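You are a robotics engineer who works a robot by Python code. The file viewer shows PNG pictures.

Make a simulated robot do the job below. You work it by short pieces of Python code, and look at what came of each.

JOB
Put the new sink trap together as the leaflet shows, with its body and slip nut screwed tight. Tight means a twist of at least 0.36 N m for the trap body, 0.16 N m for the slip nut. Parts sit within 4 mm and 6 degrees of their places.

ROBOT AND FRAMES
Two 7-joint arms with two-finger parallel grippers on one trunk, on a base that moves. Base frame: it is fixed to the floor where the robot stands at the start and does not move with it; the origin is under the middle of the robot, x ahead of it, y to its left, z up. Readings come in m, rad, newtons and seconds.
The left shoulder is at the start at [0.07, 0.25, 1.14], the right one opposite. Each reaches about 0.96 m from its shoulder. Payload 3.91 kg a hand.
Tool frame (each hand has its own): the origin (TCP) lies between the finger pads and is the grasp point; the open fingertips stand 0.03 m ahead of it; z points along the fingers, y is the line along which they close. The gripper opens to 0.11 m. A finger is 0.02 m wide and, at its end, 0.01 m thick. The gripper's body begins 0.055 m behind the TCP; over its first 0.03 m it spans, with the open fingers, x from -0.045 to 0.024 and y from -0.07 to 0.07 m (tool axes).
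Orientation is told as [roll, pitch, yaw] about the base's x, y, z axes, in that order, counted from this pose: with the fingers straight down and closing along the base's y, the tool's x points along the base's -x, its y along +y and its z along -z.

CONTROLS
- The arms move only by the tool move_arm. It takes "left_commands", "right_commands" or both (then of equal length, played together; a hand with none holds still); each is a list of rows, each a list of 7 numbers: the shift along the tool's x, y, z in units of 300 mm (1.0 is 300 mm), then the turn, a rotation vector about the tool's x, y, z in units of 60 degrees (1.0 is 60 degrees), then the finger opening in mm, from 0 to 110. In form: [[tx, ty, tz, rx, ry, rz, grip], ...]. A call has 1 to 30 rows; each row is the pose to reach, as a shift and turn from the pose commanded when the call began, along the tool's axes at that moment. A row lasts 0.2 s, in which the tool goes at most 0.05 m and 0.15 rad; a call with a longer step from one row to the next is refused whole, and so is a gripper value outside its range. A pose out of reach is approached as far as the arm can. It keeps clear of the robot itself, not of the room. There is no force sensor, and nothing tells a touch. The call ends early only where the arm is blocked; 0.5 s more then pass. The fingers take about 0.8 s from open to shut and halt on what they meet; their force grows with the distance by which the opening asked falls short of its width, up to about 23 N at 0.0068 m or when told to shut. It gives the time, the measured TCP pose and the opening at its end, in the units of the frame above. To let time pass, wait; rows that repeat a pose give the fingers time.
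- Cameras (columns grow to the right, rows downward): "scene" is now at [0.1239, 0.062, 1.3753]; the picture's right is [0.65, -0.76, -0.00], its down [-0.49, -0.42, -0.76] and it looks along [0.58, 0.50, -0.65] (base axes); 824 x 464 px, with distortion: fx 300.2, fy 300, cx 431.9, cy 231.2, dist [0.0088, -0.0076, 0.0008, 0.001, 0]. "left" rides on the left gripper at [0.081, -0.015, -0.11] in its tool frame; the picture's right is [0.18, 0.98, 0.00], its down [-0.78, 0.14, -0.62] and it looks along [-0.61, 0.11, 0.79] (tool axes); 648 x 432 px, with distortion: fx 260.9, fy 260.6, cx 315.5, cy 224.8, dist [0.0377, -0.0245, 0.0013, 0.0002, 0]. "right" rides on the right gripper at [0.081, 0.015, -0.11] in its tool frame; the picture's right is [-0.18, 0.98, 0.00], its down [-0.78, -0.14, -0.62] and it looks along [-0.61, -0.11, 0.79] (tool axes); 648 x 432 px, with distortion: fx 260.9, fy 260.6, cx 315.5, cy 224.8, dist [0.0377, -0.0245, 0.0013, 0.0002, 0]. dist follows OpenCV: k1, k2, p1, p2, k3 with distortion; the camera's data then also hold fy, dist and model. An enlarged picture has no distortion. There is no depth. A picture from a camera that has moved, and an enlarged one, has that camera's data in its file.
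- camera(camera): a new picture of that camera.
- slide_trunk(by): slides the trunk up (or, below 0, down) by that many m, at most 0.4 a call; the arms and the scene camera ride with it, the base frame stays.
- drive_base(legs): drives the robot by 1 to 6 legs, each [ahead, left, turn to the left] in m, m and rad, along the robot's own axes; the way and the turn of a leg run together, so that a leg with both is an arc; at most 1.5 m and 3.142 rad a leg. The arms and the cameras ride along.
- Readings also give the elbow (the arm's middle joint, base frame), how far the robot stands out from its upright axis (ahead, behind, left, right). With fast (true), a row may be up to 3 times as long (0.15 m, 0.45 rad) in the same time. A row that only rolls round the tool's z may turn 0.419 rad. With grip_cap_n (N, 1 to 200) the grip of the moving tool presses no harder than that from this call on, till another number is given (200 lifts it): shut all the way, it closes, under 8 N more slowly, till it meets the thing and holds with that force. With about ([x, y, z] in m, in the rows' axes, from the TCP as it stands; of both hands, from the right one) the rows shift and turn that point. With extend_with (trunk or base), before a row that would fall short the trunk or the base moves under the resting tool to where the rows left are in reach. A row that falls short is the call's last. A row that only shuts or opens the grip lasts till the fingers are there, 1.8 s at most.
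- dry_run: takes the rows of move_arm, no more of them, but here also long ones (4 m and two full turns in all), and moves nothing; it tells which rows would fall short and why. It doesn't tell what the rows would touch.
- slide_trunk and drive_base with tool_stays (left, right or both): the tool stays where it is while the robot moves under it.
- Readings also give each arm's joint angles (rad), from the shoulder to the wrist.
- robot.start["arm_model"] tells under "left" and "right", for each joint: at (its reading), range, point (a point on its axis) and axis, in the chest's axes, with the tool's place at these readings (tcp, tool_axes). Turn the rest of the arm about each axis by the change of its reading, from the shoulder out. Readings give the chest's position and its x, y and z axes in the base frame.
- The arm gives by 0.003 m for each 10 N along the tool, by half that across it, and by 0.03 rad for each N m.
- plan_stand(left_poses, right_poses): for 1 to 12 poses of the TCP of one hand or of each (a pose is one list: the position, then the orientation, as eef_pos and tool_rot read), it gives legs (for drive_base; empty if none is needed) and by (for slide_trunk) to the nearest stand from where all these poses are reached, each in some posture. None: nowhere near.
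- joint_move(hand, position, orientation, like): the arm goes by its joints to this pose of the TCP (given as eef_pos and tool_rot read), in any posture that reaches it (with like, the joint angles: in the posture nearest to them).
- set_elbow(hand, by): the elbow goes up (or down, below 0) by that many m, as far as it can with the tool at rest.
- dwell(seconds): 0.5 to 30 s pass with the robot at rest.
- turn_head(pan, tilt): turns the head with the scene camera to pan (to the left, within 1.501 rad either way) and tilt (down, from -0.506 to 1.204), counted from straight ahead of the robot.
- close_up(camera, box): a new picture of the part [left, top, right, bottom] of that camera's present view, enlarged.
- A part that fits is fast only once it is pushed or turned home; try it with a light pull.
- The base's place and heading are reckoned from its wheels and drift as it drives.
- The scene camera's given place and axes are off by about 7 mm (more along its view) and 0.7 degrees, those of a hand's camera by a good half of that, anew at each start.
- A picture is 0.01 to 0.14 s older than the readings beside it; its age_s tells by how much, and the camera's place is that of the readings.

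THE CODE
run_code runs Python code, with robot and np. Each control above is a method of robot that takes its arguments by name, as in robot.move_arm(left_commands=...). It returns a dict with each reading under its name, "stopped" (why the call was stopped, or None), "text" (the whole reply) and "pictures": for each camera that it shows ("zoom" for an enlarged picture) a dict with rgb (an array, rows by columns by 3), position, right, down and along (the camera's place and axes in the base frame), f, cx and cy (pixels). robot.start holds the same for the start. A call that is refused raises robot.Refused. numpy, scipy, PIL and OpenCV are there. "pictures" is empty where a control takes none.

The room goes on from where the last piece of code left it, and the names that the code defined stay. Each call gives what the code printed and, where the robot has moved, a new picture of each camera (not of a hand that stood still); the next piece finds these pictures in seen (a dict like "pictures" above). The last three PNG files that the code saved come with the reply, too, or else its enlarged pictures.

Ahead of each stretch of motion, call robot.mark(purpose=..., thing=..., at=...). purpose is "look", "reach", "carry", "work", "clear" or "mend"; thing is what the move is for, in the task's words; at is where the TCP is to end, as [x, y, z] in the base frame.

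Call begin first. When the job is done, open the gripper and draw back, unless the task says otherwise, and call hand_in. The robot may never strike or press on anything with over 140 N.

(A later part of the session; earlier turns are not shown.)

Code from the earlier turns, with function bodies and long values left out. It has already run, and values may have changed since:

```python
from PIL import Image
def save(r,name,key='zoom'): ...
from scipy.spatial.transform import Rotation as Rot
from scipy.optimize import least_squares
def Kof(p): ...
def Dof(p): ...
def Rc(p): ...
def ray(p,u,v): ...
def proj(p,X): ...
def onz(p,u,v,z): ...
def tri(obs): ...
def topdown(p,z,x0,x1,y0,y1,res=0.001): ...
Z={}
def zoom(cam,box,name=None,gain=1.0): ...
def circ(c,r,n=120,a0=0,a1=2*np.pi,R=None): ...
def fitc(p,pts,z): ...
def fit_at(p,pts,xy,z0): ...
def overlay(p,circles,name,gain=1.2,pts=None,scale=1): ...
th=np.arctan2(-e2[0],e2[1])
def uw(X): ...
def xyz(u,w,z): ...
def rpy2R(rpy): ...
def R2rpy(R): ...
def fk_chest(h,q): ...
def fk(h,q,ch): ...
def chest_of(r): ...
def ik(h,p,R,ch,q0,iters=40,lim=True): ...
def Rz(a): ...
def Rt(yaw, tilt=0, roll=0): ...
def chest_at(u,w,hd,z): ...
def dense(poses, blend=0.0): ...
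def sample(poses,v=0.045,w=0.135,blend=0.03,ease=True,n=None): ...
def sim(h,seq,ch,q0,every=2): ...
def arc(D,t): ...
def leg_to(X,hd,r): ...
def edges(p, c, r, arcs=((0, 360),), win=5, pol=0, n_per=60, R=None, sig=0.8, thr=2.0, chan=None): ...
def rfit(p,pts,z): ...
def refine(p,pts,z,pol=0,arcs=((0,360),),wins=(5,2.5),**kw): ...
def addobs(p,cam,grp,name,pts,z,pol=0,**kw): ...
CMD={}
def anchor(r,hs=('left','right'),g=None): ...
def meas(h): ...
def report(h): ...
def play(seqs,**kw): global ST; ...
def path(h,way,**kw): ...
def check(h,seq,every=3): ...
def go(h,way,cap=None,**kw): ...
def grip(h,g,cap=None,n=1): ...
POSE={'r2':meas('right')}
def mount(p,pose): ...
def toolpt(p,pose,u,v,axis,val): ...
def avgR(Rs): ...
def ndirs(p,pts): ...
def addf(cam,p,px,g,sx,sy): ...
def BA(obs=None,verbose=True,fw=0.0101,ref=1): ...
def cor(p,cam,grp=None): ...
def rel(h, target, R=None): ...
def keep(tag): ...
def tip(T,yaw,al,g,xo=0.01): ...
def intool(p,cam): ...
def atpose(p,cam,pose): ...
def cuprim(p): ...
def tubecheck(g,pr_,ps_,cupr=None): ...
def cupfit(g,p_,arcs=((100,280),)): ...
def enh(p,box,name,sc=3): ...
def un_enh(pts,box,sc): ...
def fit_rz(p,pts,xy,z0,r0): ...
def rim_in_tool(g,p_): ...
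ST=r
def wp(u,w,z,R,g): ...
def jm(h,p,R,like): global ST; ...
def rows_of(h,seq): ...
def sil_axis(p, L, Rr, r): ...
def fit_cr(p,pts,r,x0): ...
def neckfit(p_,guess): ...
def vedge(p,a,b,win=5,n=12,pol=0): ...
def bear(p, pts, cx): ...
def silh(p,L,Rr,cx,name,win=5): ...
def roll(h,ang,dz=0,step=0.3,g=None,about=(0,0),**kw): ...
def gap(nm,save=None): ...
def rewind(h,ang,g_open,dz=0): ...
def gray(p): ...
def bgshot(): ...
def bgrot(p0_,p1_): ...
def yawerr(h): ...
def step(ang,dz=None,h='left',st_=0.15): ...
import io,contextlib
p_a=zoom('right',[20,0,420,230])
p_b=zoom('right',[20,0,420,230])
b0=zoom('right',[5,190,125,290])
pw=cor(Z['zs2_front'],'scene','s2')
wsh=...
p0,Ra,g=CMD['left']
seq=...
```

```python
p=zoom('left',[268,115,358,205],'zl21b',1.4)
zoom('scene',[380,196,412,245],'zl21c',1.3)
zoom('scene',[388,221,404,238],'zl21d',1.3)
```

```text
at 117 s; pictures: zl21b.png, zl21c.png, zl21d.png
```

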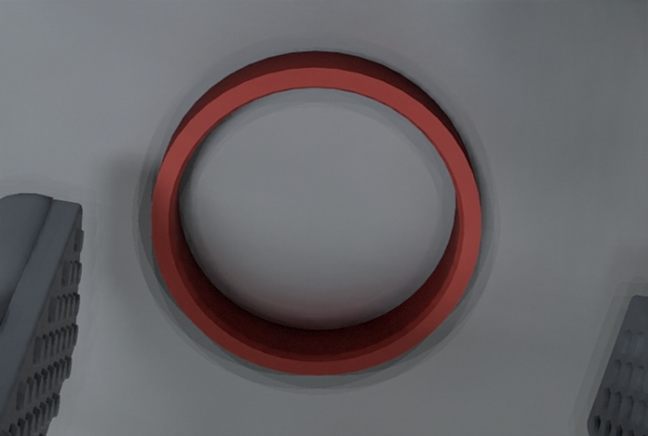

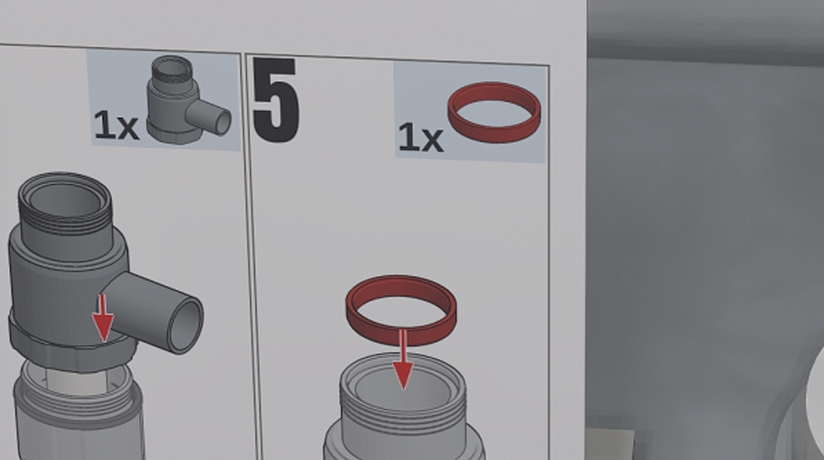

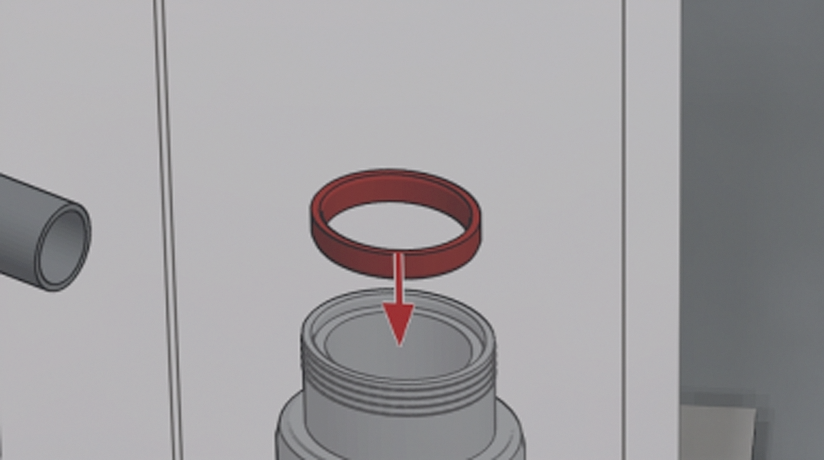

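```python
pw=atpose(Z['zl21b'],'left',POSE['l21'])
top=[(151,225),(185,125),(250,80),(320,68),(400,88),(462,150),(482,215),(450,315),(385,362),(315,375),(240,358),(178,305)]
for z in(.826,.827,.828):
    c,e=refine(pw,top,z,0,wins=(3,2),chan=(1,-.3,-.3));print(c)
c,e=refine(pw,top,.827,0,wins=(3,2),chan=(1,-.3,-.3))
print('outer bottom',fit_rz(pw,[(170,140),(210,85),(260,59),(320,51),(380,63),(435,103),(468,160)],c[:2],.819,.023))
print('inner bottom',fit_rz(pw,[(180,215),(200,270),(250,315),(315,329),(380,314),(430,272),(454,215)],c[:2],.819,.02))
r=go('left',[(rel('left',[c[0],c[1],.8535]),None,60)],v=0.016);keep('l22');POSE['l22']=meas('left')
p=intool(zoom('left',[255,120,385,235],'zl22',1.4),'left')
def washfit(p,guess=(0,0,.0265),rr=.0233):
    c,e=refine(p,[*guess,rr],guess[2],0,wins=(14,5,2),arcs=((70,290),),chan=(1,-.5,-.5));o=p['position'][2];z=o+(guess[2]-o)*rr/c[3];return fitc(p,e,z)
print(washfit(p,rr=c[3]));WR=c[3]
```

```text
[0.4793 0.6368 0.826  0.0235 0.    ]
[0.4789 0.6368 0.827  0.0233 0.    ]
[0.4784 0.6368 0.828  0.0232 0.    ]
outer bottom (array([0.8194, 0.0232]), np.float64(0.00028215174916042945))
inner bottom (array([0.8183, 0.0203]), np.float64(0.0003379309683527072))
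left t 119.1 xyz [0.4792 0.6351 0.854 ] uw [0.0937 0.457  0.854 ] err mm [-1.6  2.7  1.7] rot mrad [-4.3  4.8  1.3] grip 0.0597 
   q [1.204, 1.325, -2.176, 2.016, 0.927, -0.792, 0.885] elbow [-0.0074  0.692   1.3132]
[0.0008 0.0011 0.0271 0.0233 0.    ]
at 119 s; pictures: scene, left, zl22.png
```

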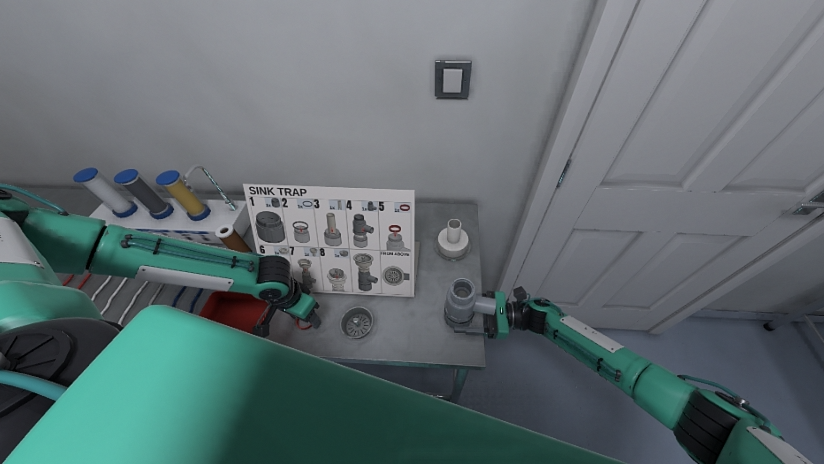

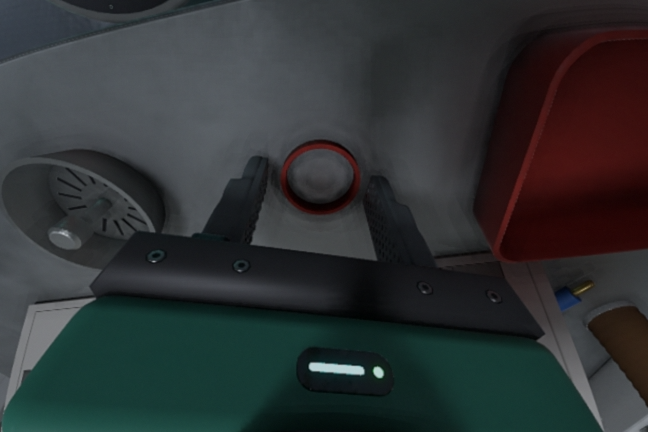

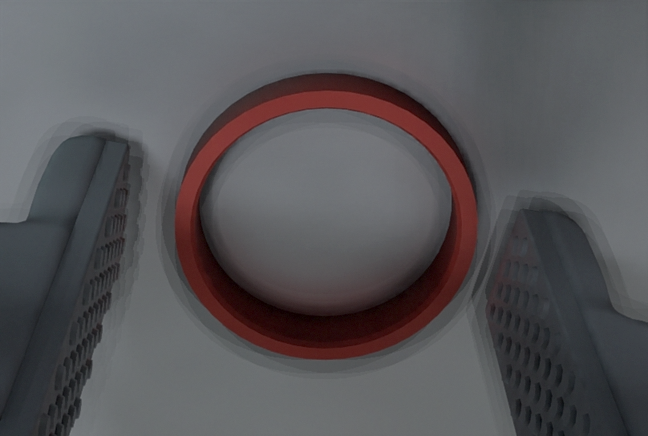

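```python
p0,Ra,g=CMD['left']
r=play({'left':[(p0+Ra@np.array([.0005,.0008,.0018]),Ra,55)]})
r=grip('left',0,cap=12)
wt=washfit(intool(zoom('left',[255,120,385,235],'zl23',1.4),'left'),rr=WR);print(wt)
anchor(ST,('left',))
p0,Ra,g=CMD['left'];CMD['left']=(p0,Rt(-20)@Rot.from_rotvec([0,0,0]).as_matrix(),g);Ra=CMD['left'][1]
NK=np.array([.5850,.2490,.969])
seq=path('left',[p0+[0,0,.06],xyz(.105,.30,1.03),(xyz(.122,.09,1.035),Rt(-25)),([NK[0],NK[1],1.012])],blend=0.03)
q=check('left',seq)
```

```text
left t 119.7 xyz [0.4799 0.6343 0.852 ] uw [0.0942 0.4561 0.852 ] err mm [-0.5  1.   1.5] rot mrad [-5.6 -3.1  0.2] grip 0.0546 
   q [1.196, 1.321, -2.175, 2.014, 0.909, -0.785, 0.899] elbow [-0.0058  0.6929  1.3122]
left t 120.7 xyz [0.4816 0.6339 0.852 ] uw [0.0958 0.4554 0.852 ] err mm [1.2 0.6 1.5] rot mrad [-1.6  2.3  1.2] grip 0.0459 
   q [1.197, 1.318, -2.175, 2.011, 0.916, -0.792, 0.895] elbow [-0.0054  0.6908  1.3116]
[0.0011 0.0002 0.0247 0.0233 0.    ]
0 [0.096 0.455 0.883] q [ 1.26  1.37 -2.16  2.07  0.97 -0.85  0.84] elbow [-0.021  0.701  1.325] 
3 [0.101 0.369 0.978] q [ 1.4   1.31 -2.05  2.28  1.08 -1.13  0.99] elbow [0.008 0.686 1.335] 
6 [0.109 0.252 1.031] q [ 1.47  0.99 -1.94  2.3   1.22 -1.28  1.24] elbow [0.105 0.604 1.335] 
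9 [0.12  0.119 1.034] q [ 1.46  0.61 -1.86  2.11  1.3  -1.32  1.37] elbow [0.179 0.471 1.321] 
11 [0.127 0.058 1.012] q [ 1.42  0.45 -1.85  1.96  1.3  -1.31  1.37] elbow [0.192 0.409 1.303] 
12 rows; every row is in reach
at 121 s; pictures: scene, left, zl23.png
```

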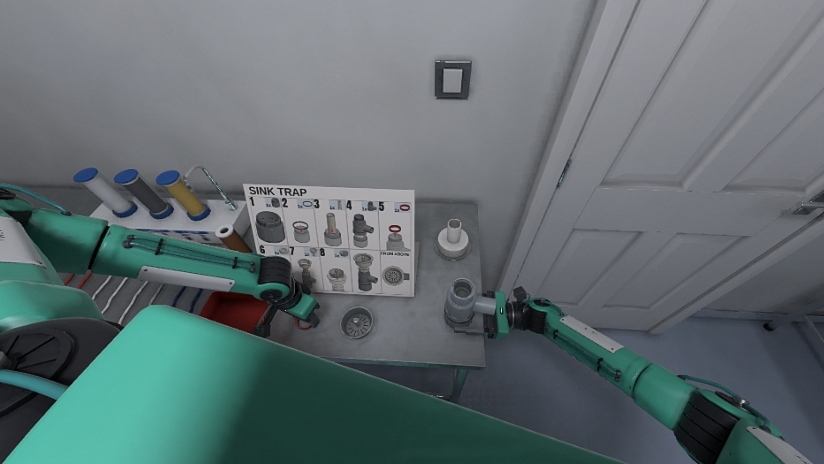

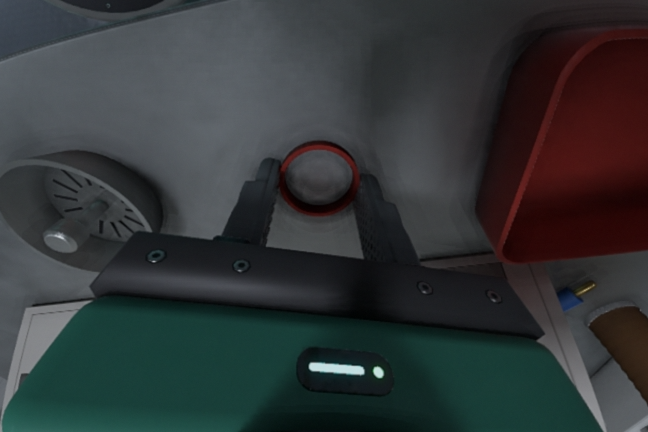

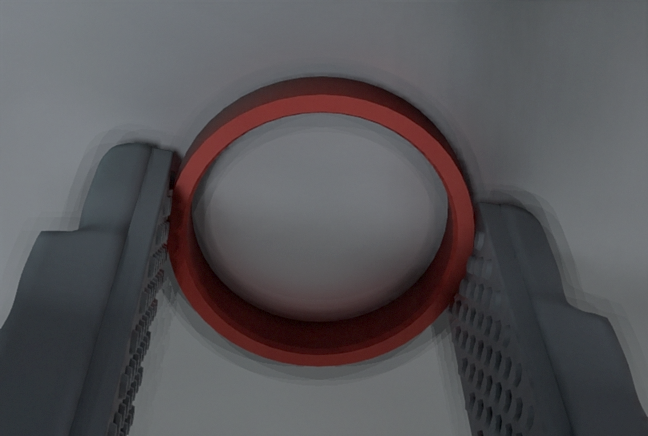

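```python
robot.mark(purpose='carry',thing='red washer',at=[float(NK[0]),float(NK[1]),1.0])
r=play({'left':seq});keep('l24');POSE['l24']=meas('left')
zoom('left',[255,105,385,235],'zl24',1.6)
zoom('scene',[435,262,490,315],'zl24s',1.4)
```

```text
left t 124.1 xyz [0.5806 0.2499 1.0094] uw [0.1229 0.0597 1.0094] err mm [-4.4  0.9 -2.6] rot mrad [-2.2 -0.5 -0.5] grip 0.0459 
   q [1.386, 0.457, -1.827, 1.979, 1.272, -1.333, 1.388] elbow [0.1882 0.4125 1.2928]
at 124 s; pictures: scene, left, zl24.png, zl24s.png
```

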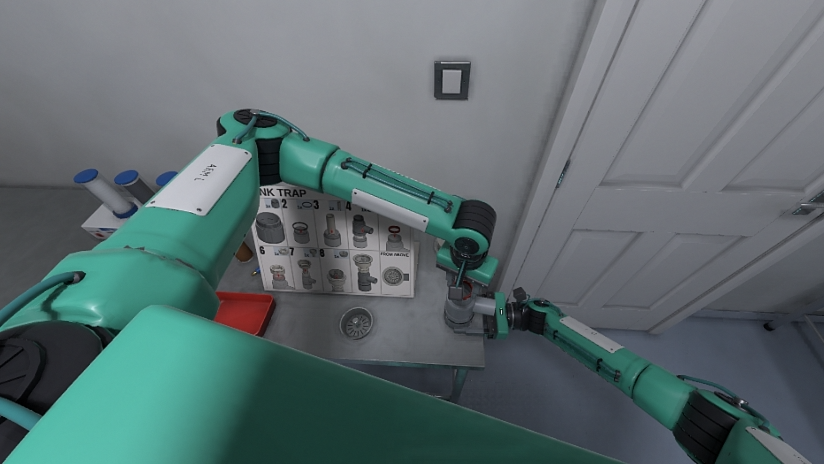

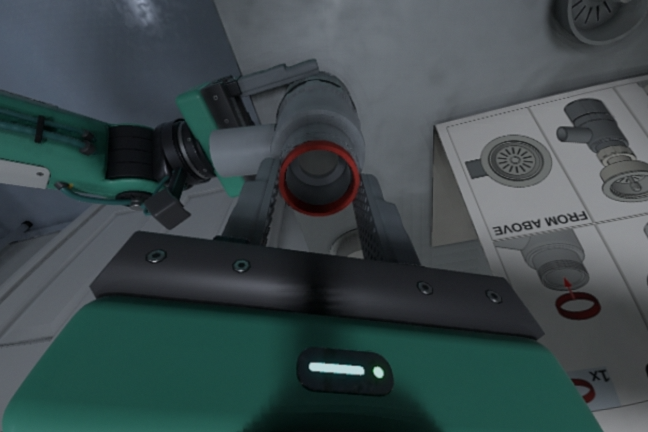

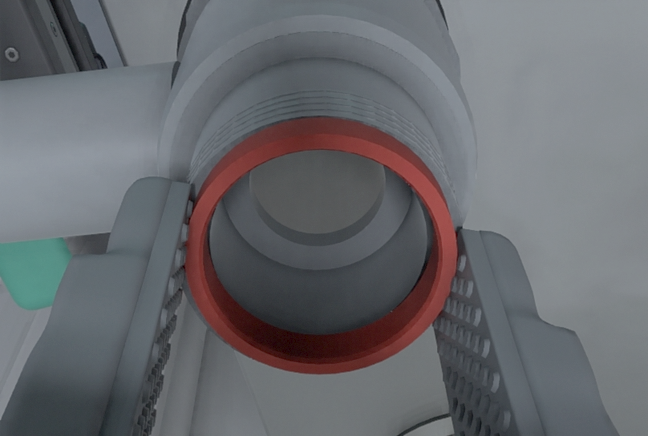

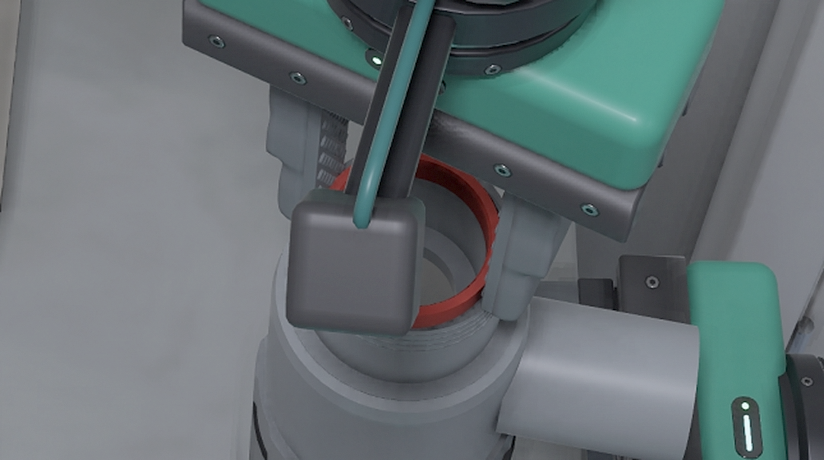

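```python
def cres(p,e,c,r):
    o=np.array(p['position']);d=ndirs(p,e)@Rc(p).T;t=(c[2]-o[2])/d[:,2];P=o+d*t[:,None];return (np.linalg.norm(P[:,:2]-c[:2],axis=1)-r)*1e3
def fitmodel(p,model,x0,wins=(10,4,2),fixz=False,show=None):
    x=np.array(x0,float)
    for w in wins:
        E=[edges(p,x+[0,0,dz],r,arcs,w,0,n_per=90,thr=0.6) for dz,r,arcs in model]
        f=lambda y:np.concatenate([cres(p,e,np.array([y[0],y[1],x0[2] if fixz else y[2]])+[0,0,m[0]],m[1]) for e,m in zip(E,model) if len(e)])
        s_=least_squares(f,x,x_scale=1e-3,loss='cauchy',f_scale=0.15);x=s_.x
        if fixz:x[2]=x0[2]
    if show: overlay(p,[[*(x+[0,0,m[0]]),m[1]] for m in model],show,1.6)
    return x,np.median(np.abs(s_.fun))
pref=intool(Z['zl12'],'left')
c,e=refine(pref,[(196,270),(232,196),(325,157),(425,200),(464,280),(425,350),(325,380),(232,345)],.005,0,wins=(3,2));print('outer',c)
o=pref['position'][2];zz=o+(.005-o)*.0271/c[3];cref=fitc(pref,e,zz);print(cref)
MOD=[]
for nm,pts,arcs in(('shoulder in',[(205,145),(250,92),(325,72),(400,95),(450,160)],(-70,70)),('shoulder out',[(195,125),(250,73),(325,56),(400,78),(455,140)],(-65,65)),('neck base',[(222,160),(262,112),(325,95),(390,115),(432,165)],(-60,60)),('bore bottom',[(245,225),(275,263),(325,279),(378,265),(410,228)],(110,250)),('hole top',[(267,210),(290,245),(325,255),(365,243),(388,210)],(110,250))):
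    (z_,r_),err=fit_rz(pref,pts,cref[:2],.036,.025)
    e=edges(pref,[*cref[:2],z_],r_,(arcs,),3,0,n_per=90,thr=.6)
    s_=least_squares(lambda y:cres(pref,e,np.array([*cref[:2],y[0]]),y[1]),[z_,r_],x_scale=1e-3,loss='cauchy',f_scale=.1)
    print(nm,s_.x[0]-cref[2],s_.x[1],np.median(np.abs(s_.fun)));MOD.append((s_.x[0]-cref[2],s_.x[1],(arcs,)))
pt=intool(Z['zl24'],'left')
print('washer',washfit(pt,rr=WR))
print(fitmodel(pt,MOD,[-.003,-.001,.040],show='a.png'))
overlay(pref,[[*(cref[:3]+[0,0,m[0]]),m[1]] for m in MOD],'b.png',1.6)
```

```text
outer [-0.0033  0.0025  0.005   0.0276  0.    ]
[-0.0017  0.0022  0.0028  0.0271  0.    ]
shoulder in 0.033035365082952975 0.03165724723369233 0.033344412770974774
shoulder out 0.033670233762308995 0.03433844002663127 0.02902084814172118
neck base 0.03190772490531519 0.02692129173842914 0.03313265717022271
bore bottom 0.03217686997726874 0.021338678035230953 0.04886334767612022
hole top 0.032231605083992684 0.015040102357910588 0.04610736712164741
washer [0.0012 0.0001 0.0245 0.0233 0.    ]
(array([-0.0024, -0.0009,  0.0377]), np.float64(0.14702116236602752))
at 124 s; pictures: a.png, b.png
```

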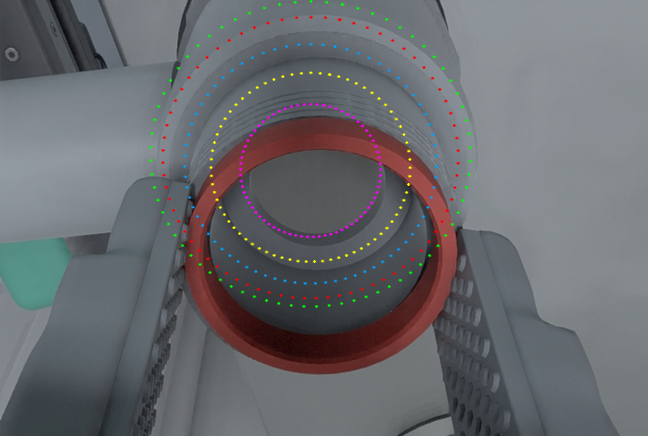

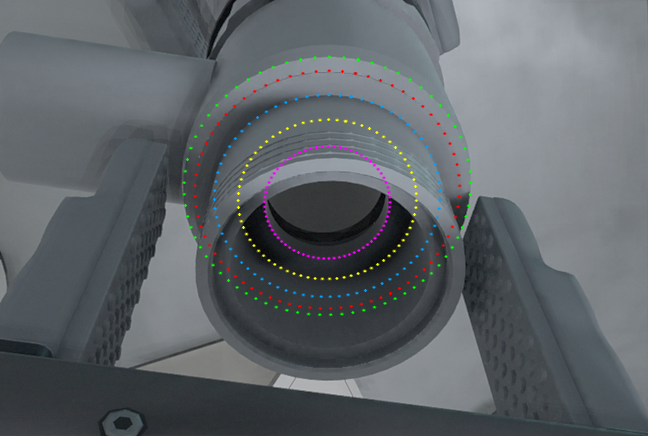

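```python
def fitbest(p,model,x0,show=None,span=.006):
    best=None
    for dx in np.arange(-span,span+1e-6,.002):
        for dy in(-.002,0,.002):
            x,e=fitmodel(p,model,np.array(x0)+[dx,dy,0],wins=(5,2.5))
            if best is None or e<best[1]:best=(x,e)
    return fitmodel(p,model,best[0],wins=(2,),show=show)
x,e=fitbest(pt,MOD,[-.005,-.001,.039],'a.png',.004);print(x,e)
pm,Rm=POSE['l24'];print('neck',pm+Rm@x)
```

```text
[-0.0047  0.0011  0.0384] 0.08120477551100576
neck [0.5854 0.2497 0.971 ]
at 124 s; pictures: a.png
```

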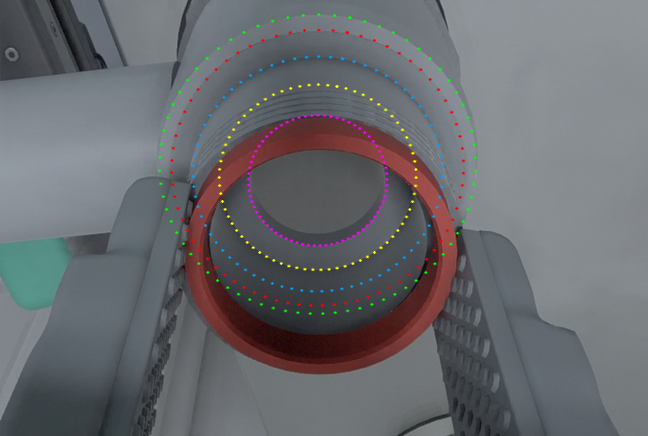

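```python
p0,Ra,g=CMD['left'];d=Ra@np.array([-.0059,.0010,0])
r=play({'left':[(p0+d*.6,Ra,g),(p0+d+[0,0,-.002],Ra,g),(p0+d+[0,0,-.0038],Ra,g)]});keep('l25');POSE['l25']=meas('left')
pt=intool(zoom('left',[255,105,385,235],'zl25',1.6),'left')
x,e=fitbest(pt,MOD,[.001,0,.0346],'a.png',.002);print(x,e)
zoom('scene',[435,262,490,315],'zl25s',1.4)
```

```text
left t 125.0 xyz [0.5888 0.2481 1.0063] uw [0.1307 0.0565 1.0063] err mm [-2.2 -0.4 -1.9] rot mrad [-2.7 -2.4  0.5] grip 0.0459 
   q [1.382, 0.454, -1.826, 1.958, 1.272, -1.328, 1.37] elbow [0.1943 0.4111 1.2932]
[0.003  0.0003 0.0357] 0.08018935377503839
at 125 s; pictures: scene, left, zl25.png, a.png, zl25s.png
```

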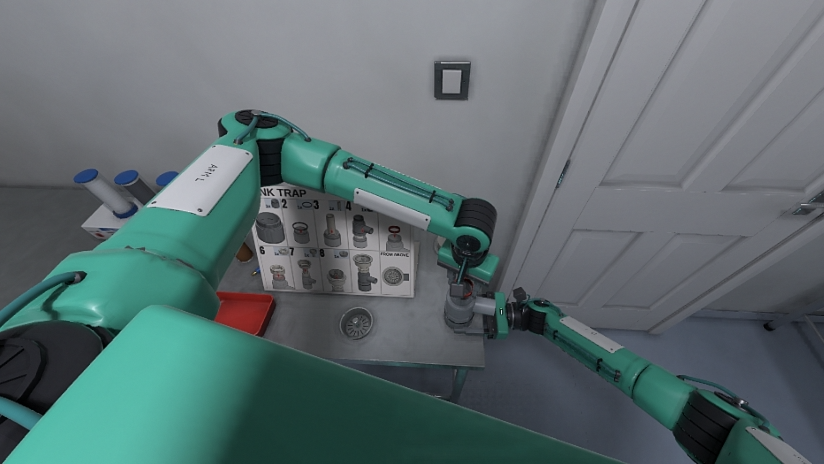

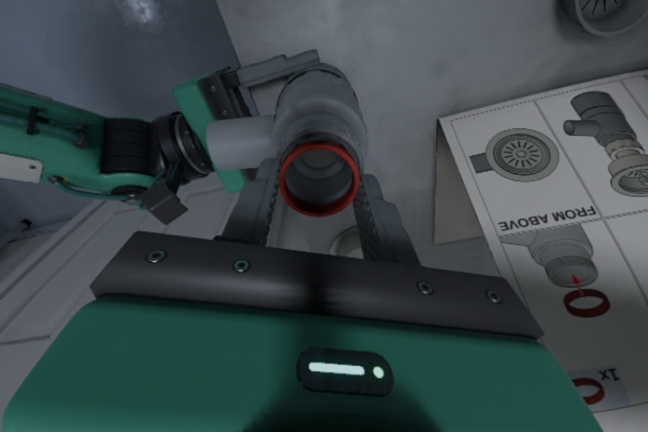

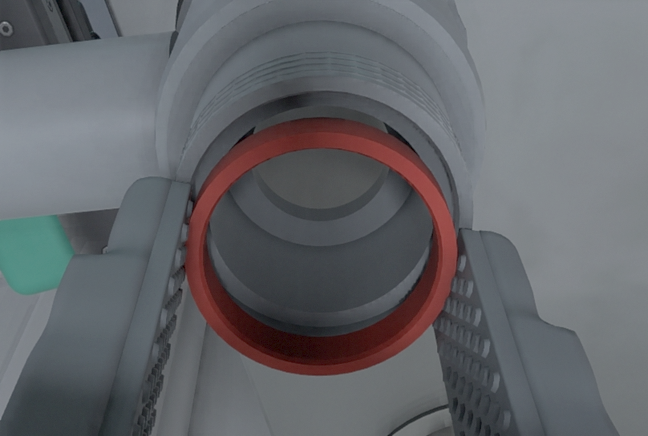

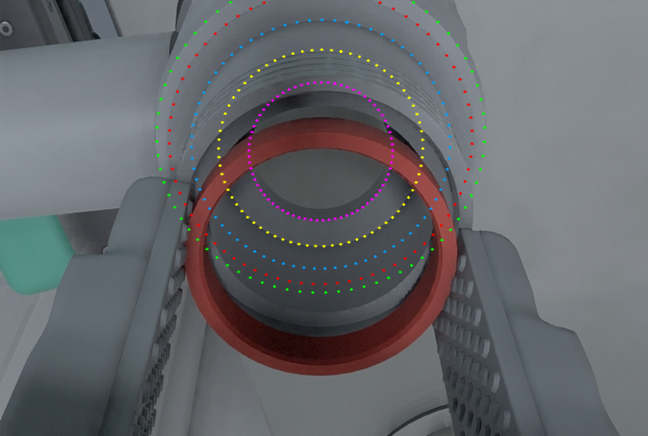

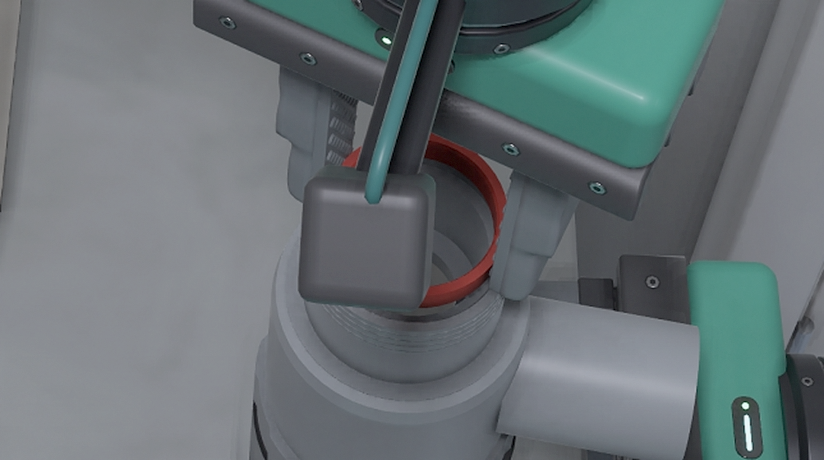

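```python
p0,Ra,g=CMD['left'];d=Ra@np.array([.0014,.0002,0])
r=play({'left':[(p0+d+[0,0,-.0005],Ra,g),(p0+d+[0,0,-.002],Ra,g)]})
pt=intool(zoom('left',[255,105,385,235],'zl26',1.6),'left')
x,e=fitbest(pt,MOD,[.001,0,.034],None,.002);print(x,e)
d=Ra@np.array([x[0]-.0012,x[1]-.0001,0])*0.7;print(d)
if np.linalg.norm(d)<.0011:
    p0=CMD['left'][0]
    r=play({'left':[(p0+d+[0,0,dz],Ra,g) for dz in(-.0015,-.003,-.0048)]})
    pt=intool(zoom('left',[255,105,385,235],'zl27',1.6),'left')
    x,e=fitbest(pt,MOD,[.001,0,.030],None,.002);print(x,e,washfit(pt,rr=WR))
    zoom('scene',[435,262,490,315],'zl27s',1.4)
```

```text
left t 125.7 xyz [0.5887 0.2483 1.0064] uw [0.1306 0.0567 1.0064] err mm [-1.  -0.7  0.2] rot mrad [-0.2 -1.   0.5] grip 0.0459 
   q [1.381, 0.452, -1.826, 1.955, 1.272, -1.33, 1.37] elbow [0.1891 0.4108 1.2943]
[0.0023 0.0003 0.0349] 0.06836972861021424
[-0.0007  0.0003  0.    ]
left t 126.3 xyz [0.5885 0.2485 1.0063] uw [0.1304 0.0569 1.0063] err mm [-0.4 -0.9  4.9] rot mrad [-2.7 -2.4  0.5] grip 0.0459 
   q [1.381, 0.454, -1.826, 1.955, 1.269, -1.328, 1.368] elbow [0.1893 0.4083 1.2912]
[0.003  0.0002 0.032 ] 0.07684971332383439 [-0.0005  0.0004  0.0258  0.0233  0.0001]
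at 126 s; pictures: scene, zl26.png, zl27.png, zl27s.png
```

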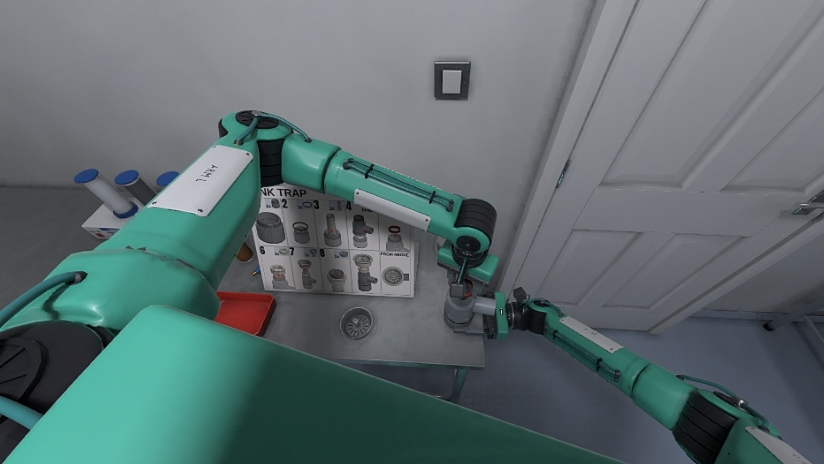

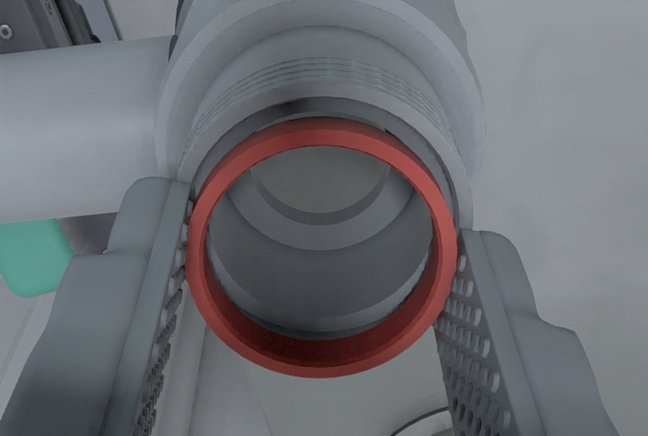

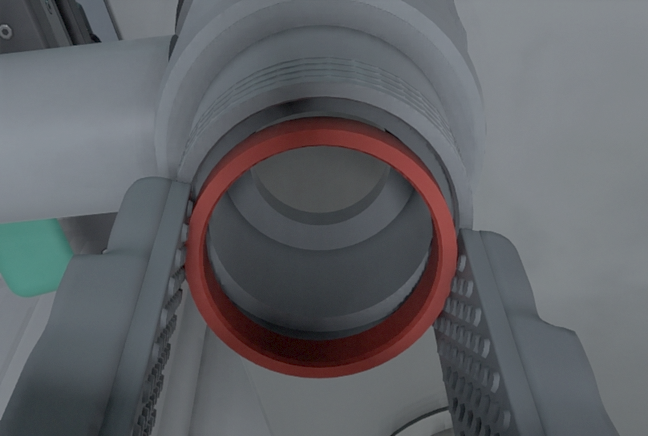

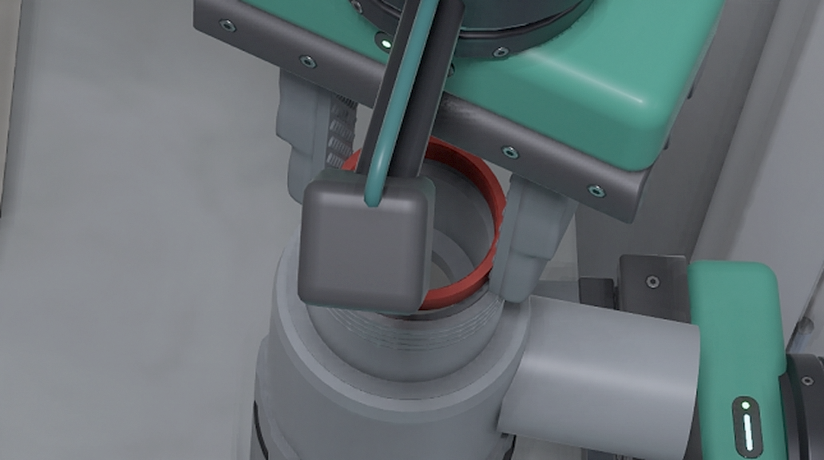

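```python
pt=intool(Z['zl27'],'left')
for z in(.0315,.0325,.0335):
    c,e=refine(pt,[(200,170),(240,122),(320,97),(400,120),(450,175),(458,215)],z,0,arcs=((-70,80),),wins=(3,2),n_per=120);print('rim inner',c)
    c2,e=refine(pt,[(205,185),(250,137),(320,118),(385,131),(430,168)],z,0,arcs=((-50,50),),wins=(3,2),n_per=120,chan=(1,-.5,-.5));print('washer bottom',c2)
    c3,e=refine(pt,[(215,270),(250,315),(320,340),(390,320),(425,280)],z,0,arcs=((120,240),),wins=(3,2),n_per=120,chan=(1,-.5,-.5));print('washer inner bottom',c3)
print('before',washfit(intool(Z['zl24'],'left'),rr=WR))
```

```text
rim inner [ 0.0036 -0.0001  0.0315  0.0242  0.    ]
washer bottom [0.0018 0.     0.0315 0.0227 0.    ]
washer inner bottom [ 0.0004 -0.      0.0315  0.0196  0.    ]
rim inner [0.0031 0.     0.0325 0.0244 0.    ]
washer bottom [0.0012 0.0001 0.0325 0.0229 0.    ]
washer inner bottom [-0.0001  0.0001  0.0325  0.0197  0.    ]
rim inner [0.0026 0.0002 0.0335 0.0246 0.    ]
washer bottom [0.0007 0.0002 0.0335 0.0231 0.    ]
washer inner bottom [-0.0007  0.0002  0.0335  0.0198  0.    ]
before [0.0012 0.0001 0.0245 0.0233 0.    ]
at 126 s; pictures: none, as the robot has not moved
```

```python
p0,Ra,g=CMD['left'];d=Ra@np.array([.0005,-.0002,0])
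r=play({'left':[(p0+[0,0,.005],Ra,g),(p0+d+[0,0,.0078],Ra,g)]})
pt=intool(zoom('left',[255,105,385,235],'zl28',1.6),'left')
x,e=fitbest(pt,MOD,[.001,0,.034],None,.002);print(x,e,washfit(pt,rr=WR))
```

```text
left t 127.2 xyz [0.5862 0.2492 1.0089] uw [0.1283 0.058  1.0089] err mm [-2.2 -0.1 -0.3] rot mrad [-2.2 -0.5  0.5] grip 0.0459 
   q [1.382, 0.456, -1.822, 1.965, 1.274, -1.333, 1.375] elbow [0.1886 0.4087 1.2917]
[-0.0002  0.0006  0.0373] 0.06980836447117306 [-0.0006  0.0004  0.0258  0.0233  0.0001]
at 127 s; pictures: scene, zl28.png
```

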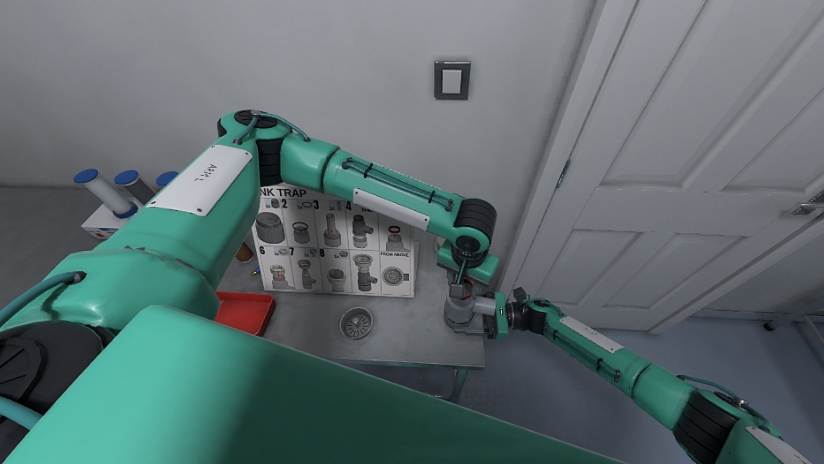

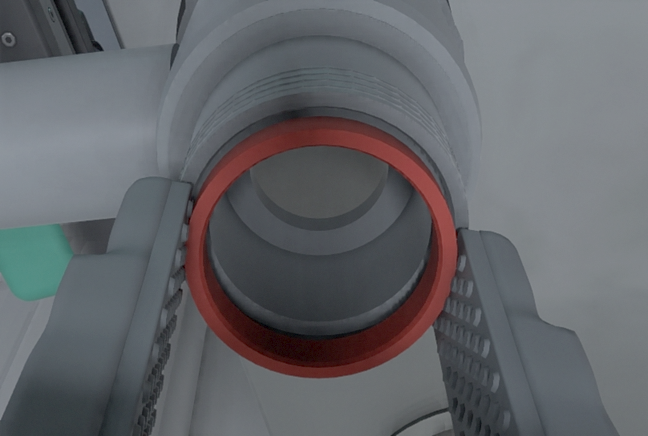

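```python
p0,Ra,g=CMD['left']
r=play({'left':[(p0+[0,0,dz],Ra,g) for dz in(-.0015,-.003,-.0045,-.006)]})
pt=intool(zoom('left',[255,105,385,235],'zl29',1.6),'left')
x,e=fitbest(pt,MOD,[.001,0,.032],None,.002);print(x,e,washfit(pt,rr=WR))
zoom('scene',[435,262,490,315],'zl29s',1.4)
```

```text
left t 128.3 xyz [0.5856 0.2484 1.0061] uw [0.1276 0.0574 1.0061] err mm [-2.8 -0.9  2.9] rot mrad [-0.2 -1.   0.5] grip 0.0459 
   q [1.377, 0.45, -1.822, 1.957, 1.271, -1.333, 1.372] elbow [0.1883 0.4114 1.2907]
[0.0006 0.0011 0.0349] 0.07525232686305533 [-0.0006  0.0004  0.0258  0.0233  0.0001]
at 128 s; pictures: scene, zl29.png, zl29s.png
```

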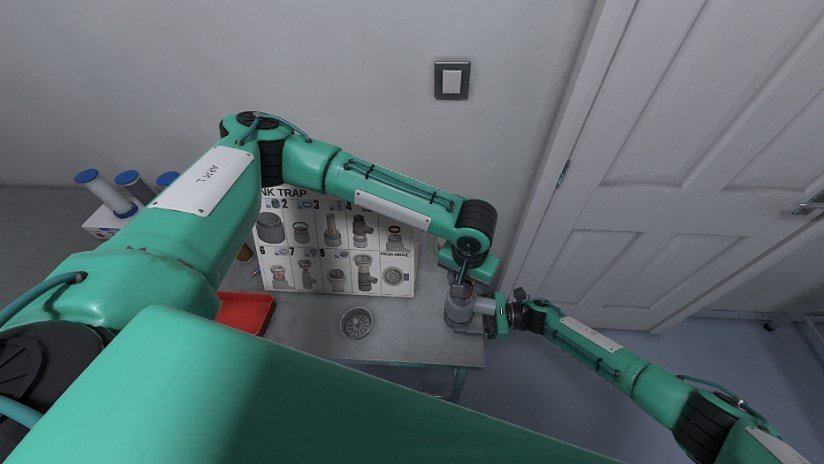

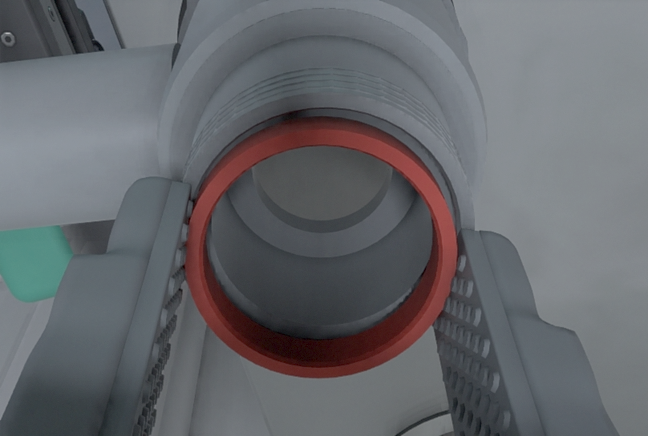

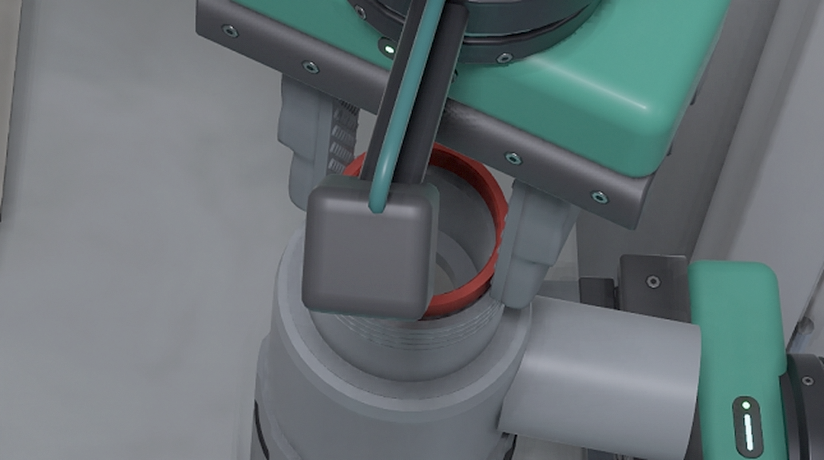

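```python
pt=intool(Z['zl29'],'left')
c,e=refine(pt,[(215,165),(255,125),(320,107),(400,128),(440,172)],.0325,0,arcs=((-50,75),),wins=(3,2),n_per=120);print('rim inner',c)
p0,Ra,g=CMD['left'];d=Ra@np.array([.0009,.0012,0])
r=play({'left':[(p0+[0,0,.0018],Ra,g),(p0+d+[0,0,.0018],Ra,g),(p0+d+[0,0,.001],Ra,g),(p0+d,Ra,g)]})
pt=intool(zoom('left',[255,105,385,235],'zl30',1.6),'left')
x,e=fitbest(pt,MOD,[.001,0,.033],None,.002);print(x,e,washfit(pt,rr=WR))
```

```text
rim inner [0.003  0.0005 0.0325 0.0229 0.0001]
left t 129.1 xyz [0.5855 0.2488 1.0061] uw [0.1276 0.0578 1.0061] err mm [-2.3 -1.9  2.9] rot mrad [-2.2 -0.5 -0.5] grip 0.0459 
   q [1.377, 0.454, -1.822, 1.96, 1.269, -1.332, 1.372] elbow [0.1897 0.4096 1.2908]
[0.0006 0.0011 0.035 ] 0.07661796205084108 [-0.0005  0.0004  0.0258  0.0233  0.0001]
at 129 s; pictures: scene, zl30.png
```

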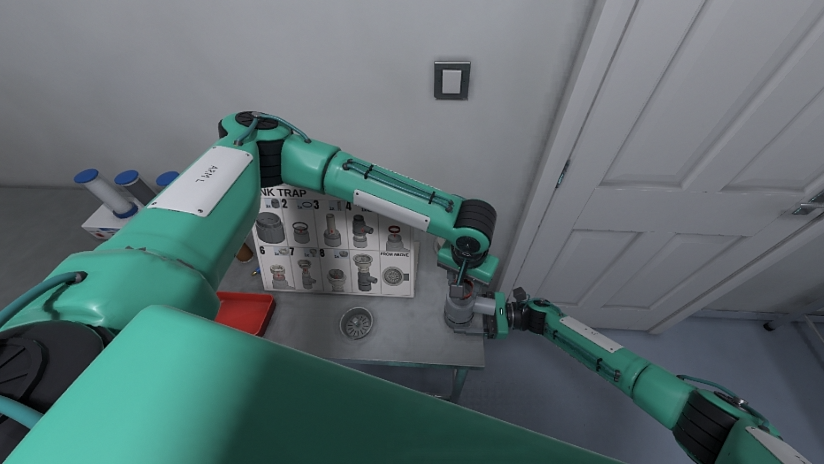

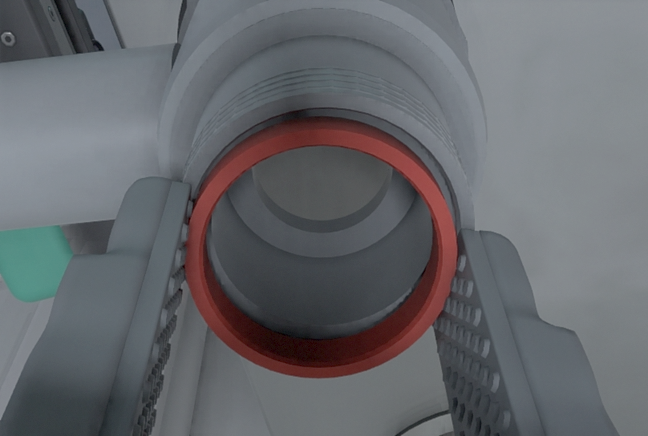

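```python
p0,Ra,g=CMD['left']
r=play({'left':[(p0+[0,0,.0045],Ra,g)]})
pt=intool(zoom('left',[255,105,385,235],'zl31',1.6),'left')
x,e=fitbest(pt,MOD,[.0,0,.036],None,.002);print(x,e,washfit(pt,rr=WR))
```

```text
left t 129.7 xyz [0.5858 0.25   1.0064] uw [0.1281 0.0589 1.0064] err mm [-2.  -0.7 -1.3] rot mrad [-4.1  0.   0.5] grip 0.0459 
   q [1.377, 0.457, -1.82, 1.963, 1.269, -1.332, 1.372] elbow [0.1913 0.414  1.2891]
[0.0004 0.0005 0.0349] 0.08066406535624585 [-0.0005  0.0004  0.0258  0.0233  0.0001]
at 130 s; pictures: scene, zl31.png
```

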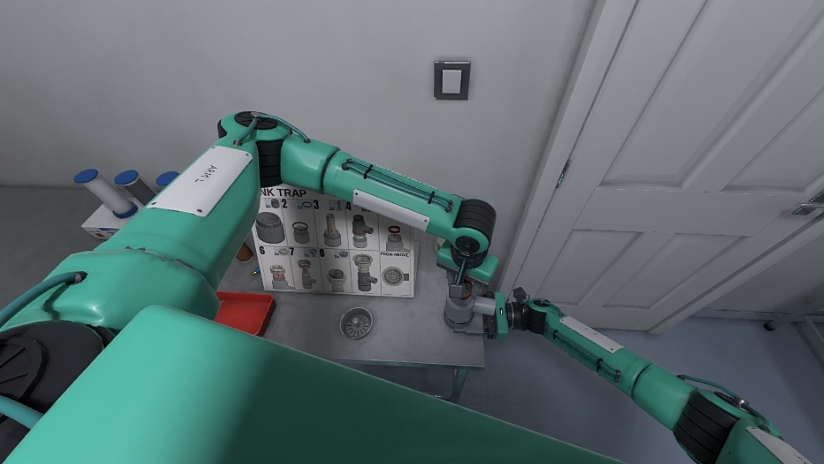

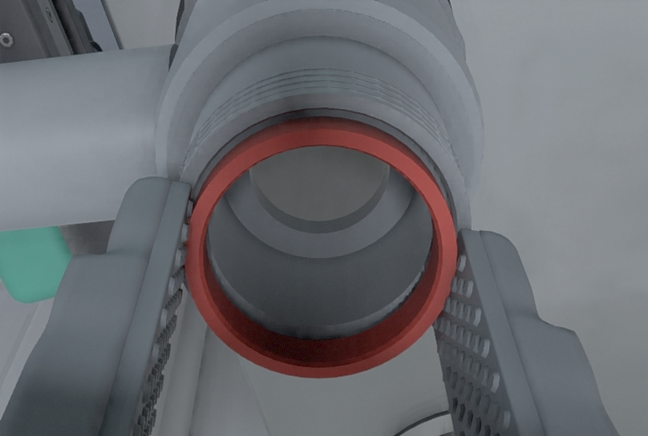

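```python
p0,Ra,g=CMD['left'];d=Ra@np.array([.0009,.0001,0])
r=play({'left':[(p0+d+[0,0,dz],Ra,g) for dz in(.0005,0,-.0015,-.003,-.0045)]})
pt=intool(zoom('left',[255,105,385,235],'zl32',1.6),'left')
x,e=fitbest(pt,MOD,[.0,0,.033],None,.002);print(x,e,washfit(pt,rr=WR))
zoom('scene',[435,262,490,315],'zl32s',1.4)
```

```text
left t 130.9 xyz [0.5854 0.2502 1.0074] uw [0.1277 0.0592 1.0074] err mm [-1.6 -0.8  4.2] rot mrad [-2.2 -0.5  0.5] grip 0.0459 
   q [1.377, 0.456, -1.831, 1.958, 1.265, -1.323, 1.37] elbow [0.1879 0.4106 1.2933]
[-0.0003 -0.0005  0.0349] 0.08083026375209357 [-0.0006  0.0004  0.0258  0.0233  0.0001]
at 131 s; pictures: scene, zl32.png, zl32s.png
```

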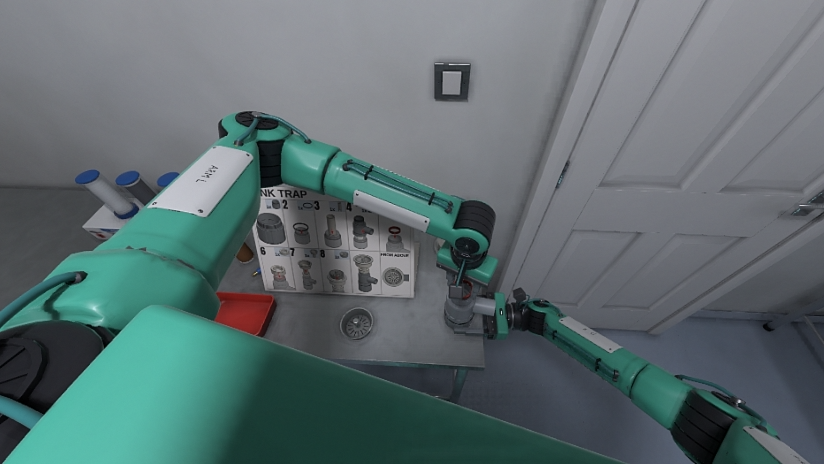

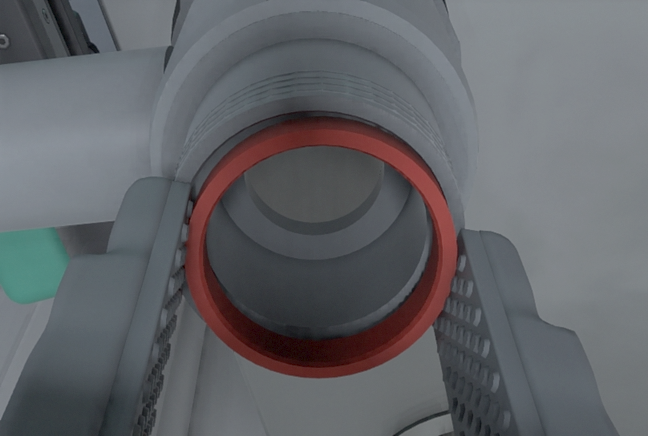

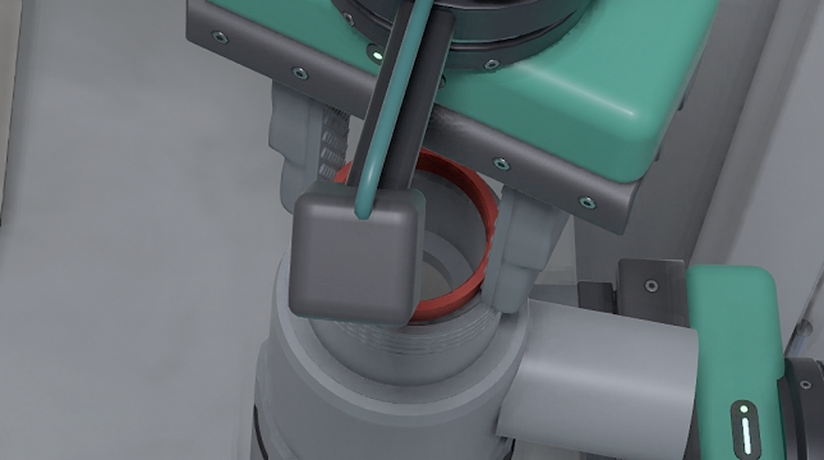

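```python
zoom('scene',[262,258,296,292],'zl32p',1.3)
p0,Ra,g=CMD['left'];d=Ra@np.array([-.0001,-.0009,0])
robot.mark(purpose='work',thing='red washer',at=[float(NK[0]),float(NK[1]),1.002])
r=play({'left':[(p0+d+[0,0,dz],Ra@Rz(a),g) for dz,a in((.001,-.06),(.001,-.14),(.0005,-.22),(0,-.30))]})
pt=intool(zoom('left',[255,105,385,235],'zl33',1.6),'left')
x,e=fitbest(pt,MOD,[.0,0,.033],None,.002);print(x,e,washfit(pt,rr=WR))
zoom('scene',[435,262,490,315],'zl33s',1.4)
```

```text
left t 132.0 xyz [0.5865 0.2491 1.0059] uw [0.1286 0.0579 1.0059] err mm [-0.3 -1.   2.7] rot mrad [ 1.  -1.  -4.5] grip 0.0459 
   q [1.344, 0.459, -1.792, 1.955, 1.253, -1.358, 1.656] elbow [0.1868 0.413  1.2832]
[-0.0003  0.0004  0.0349] 0.06487852167117239 [-0.0004  0.0003  0.0257  0.0233  0.0001]
at 132 s; pictures: scene, left, zl32p.png, zl33.png, zl33s.png
```

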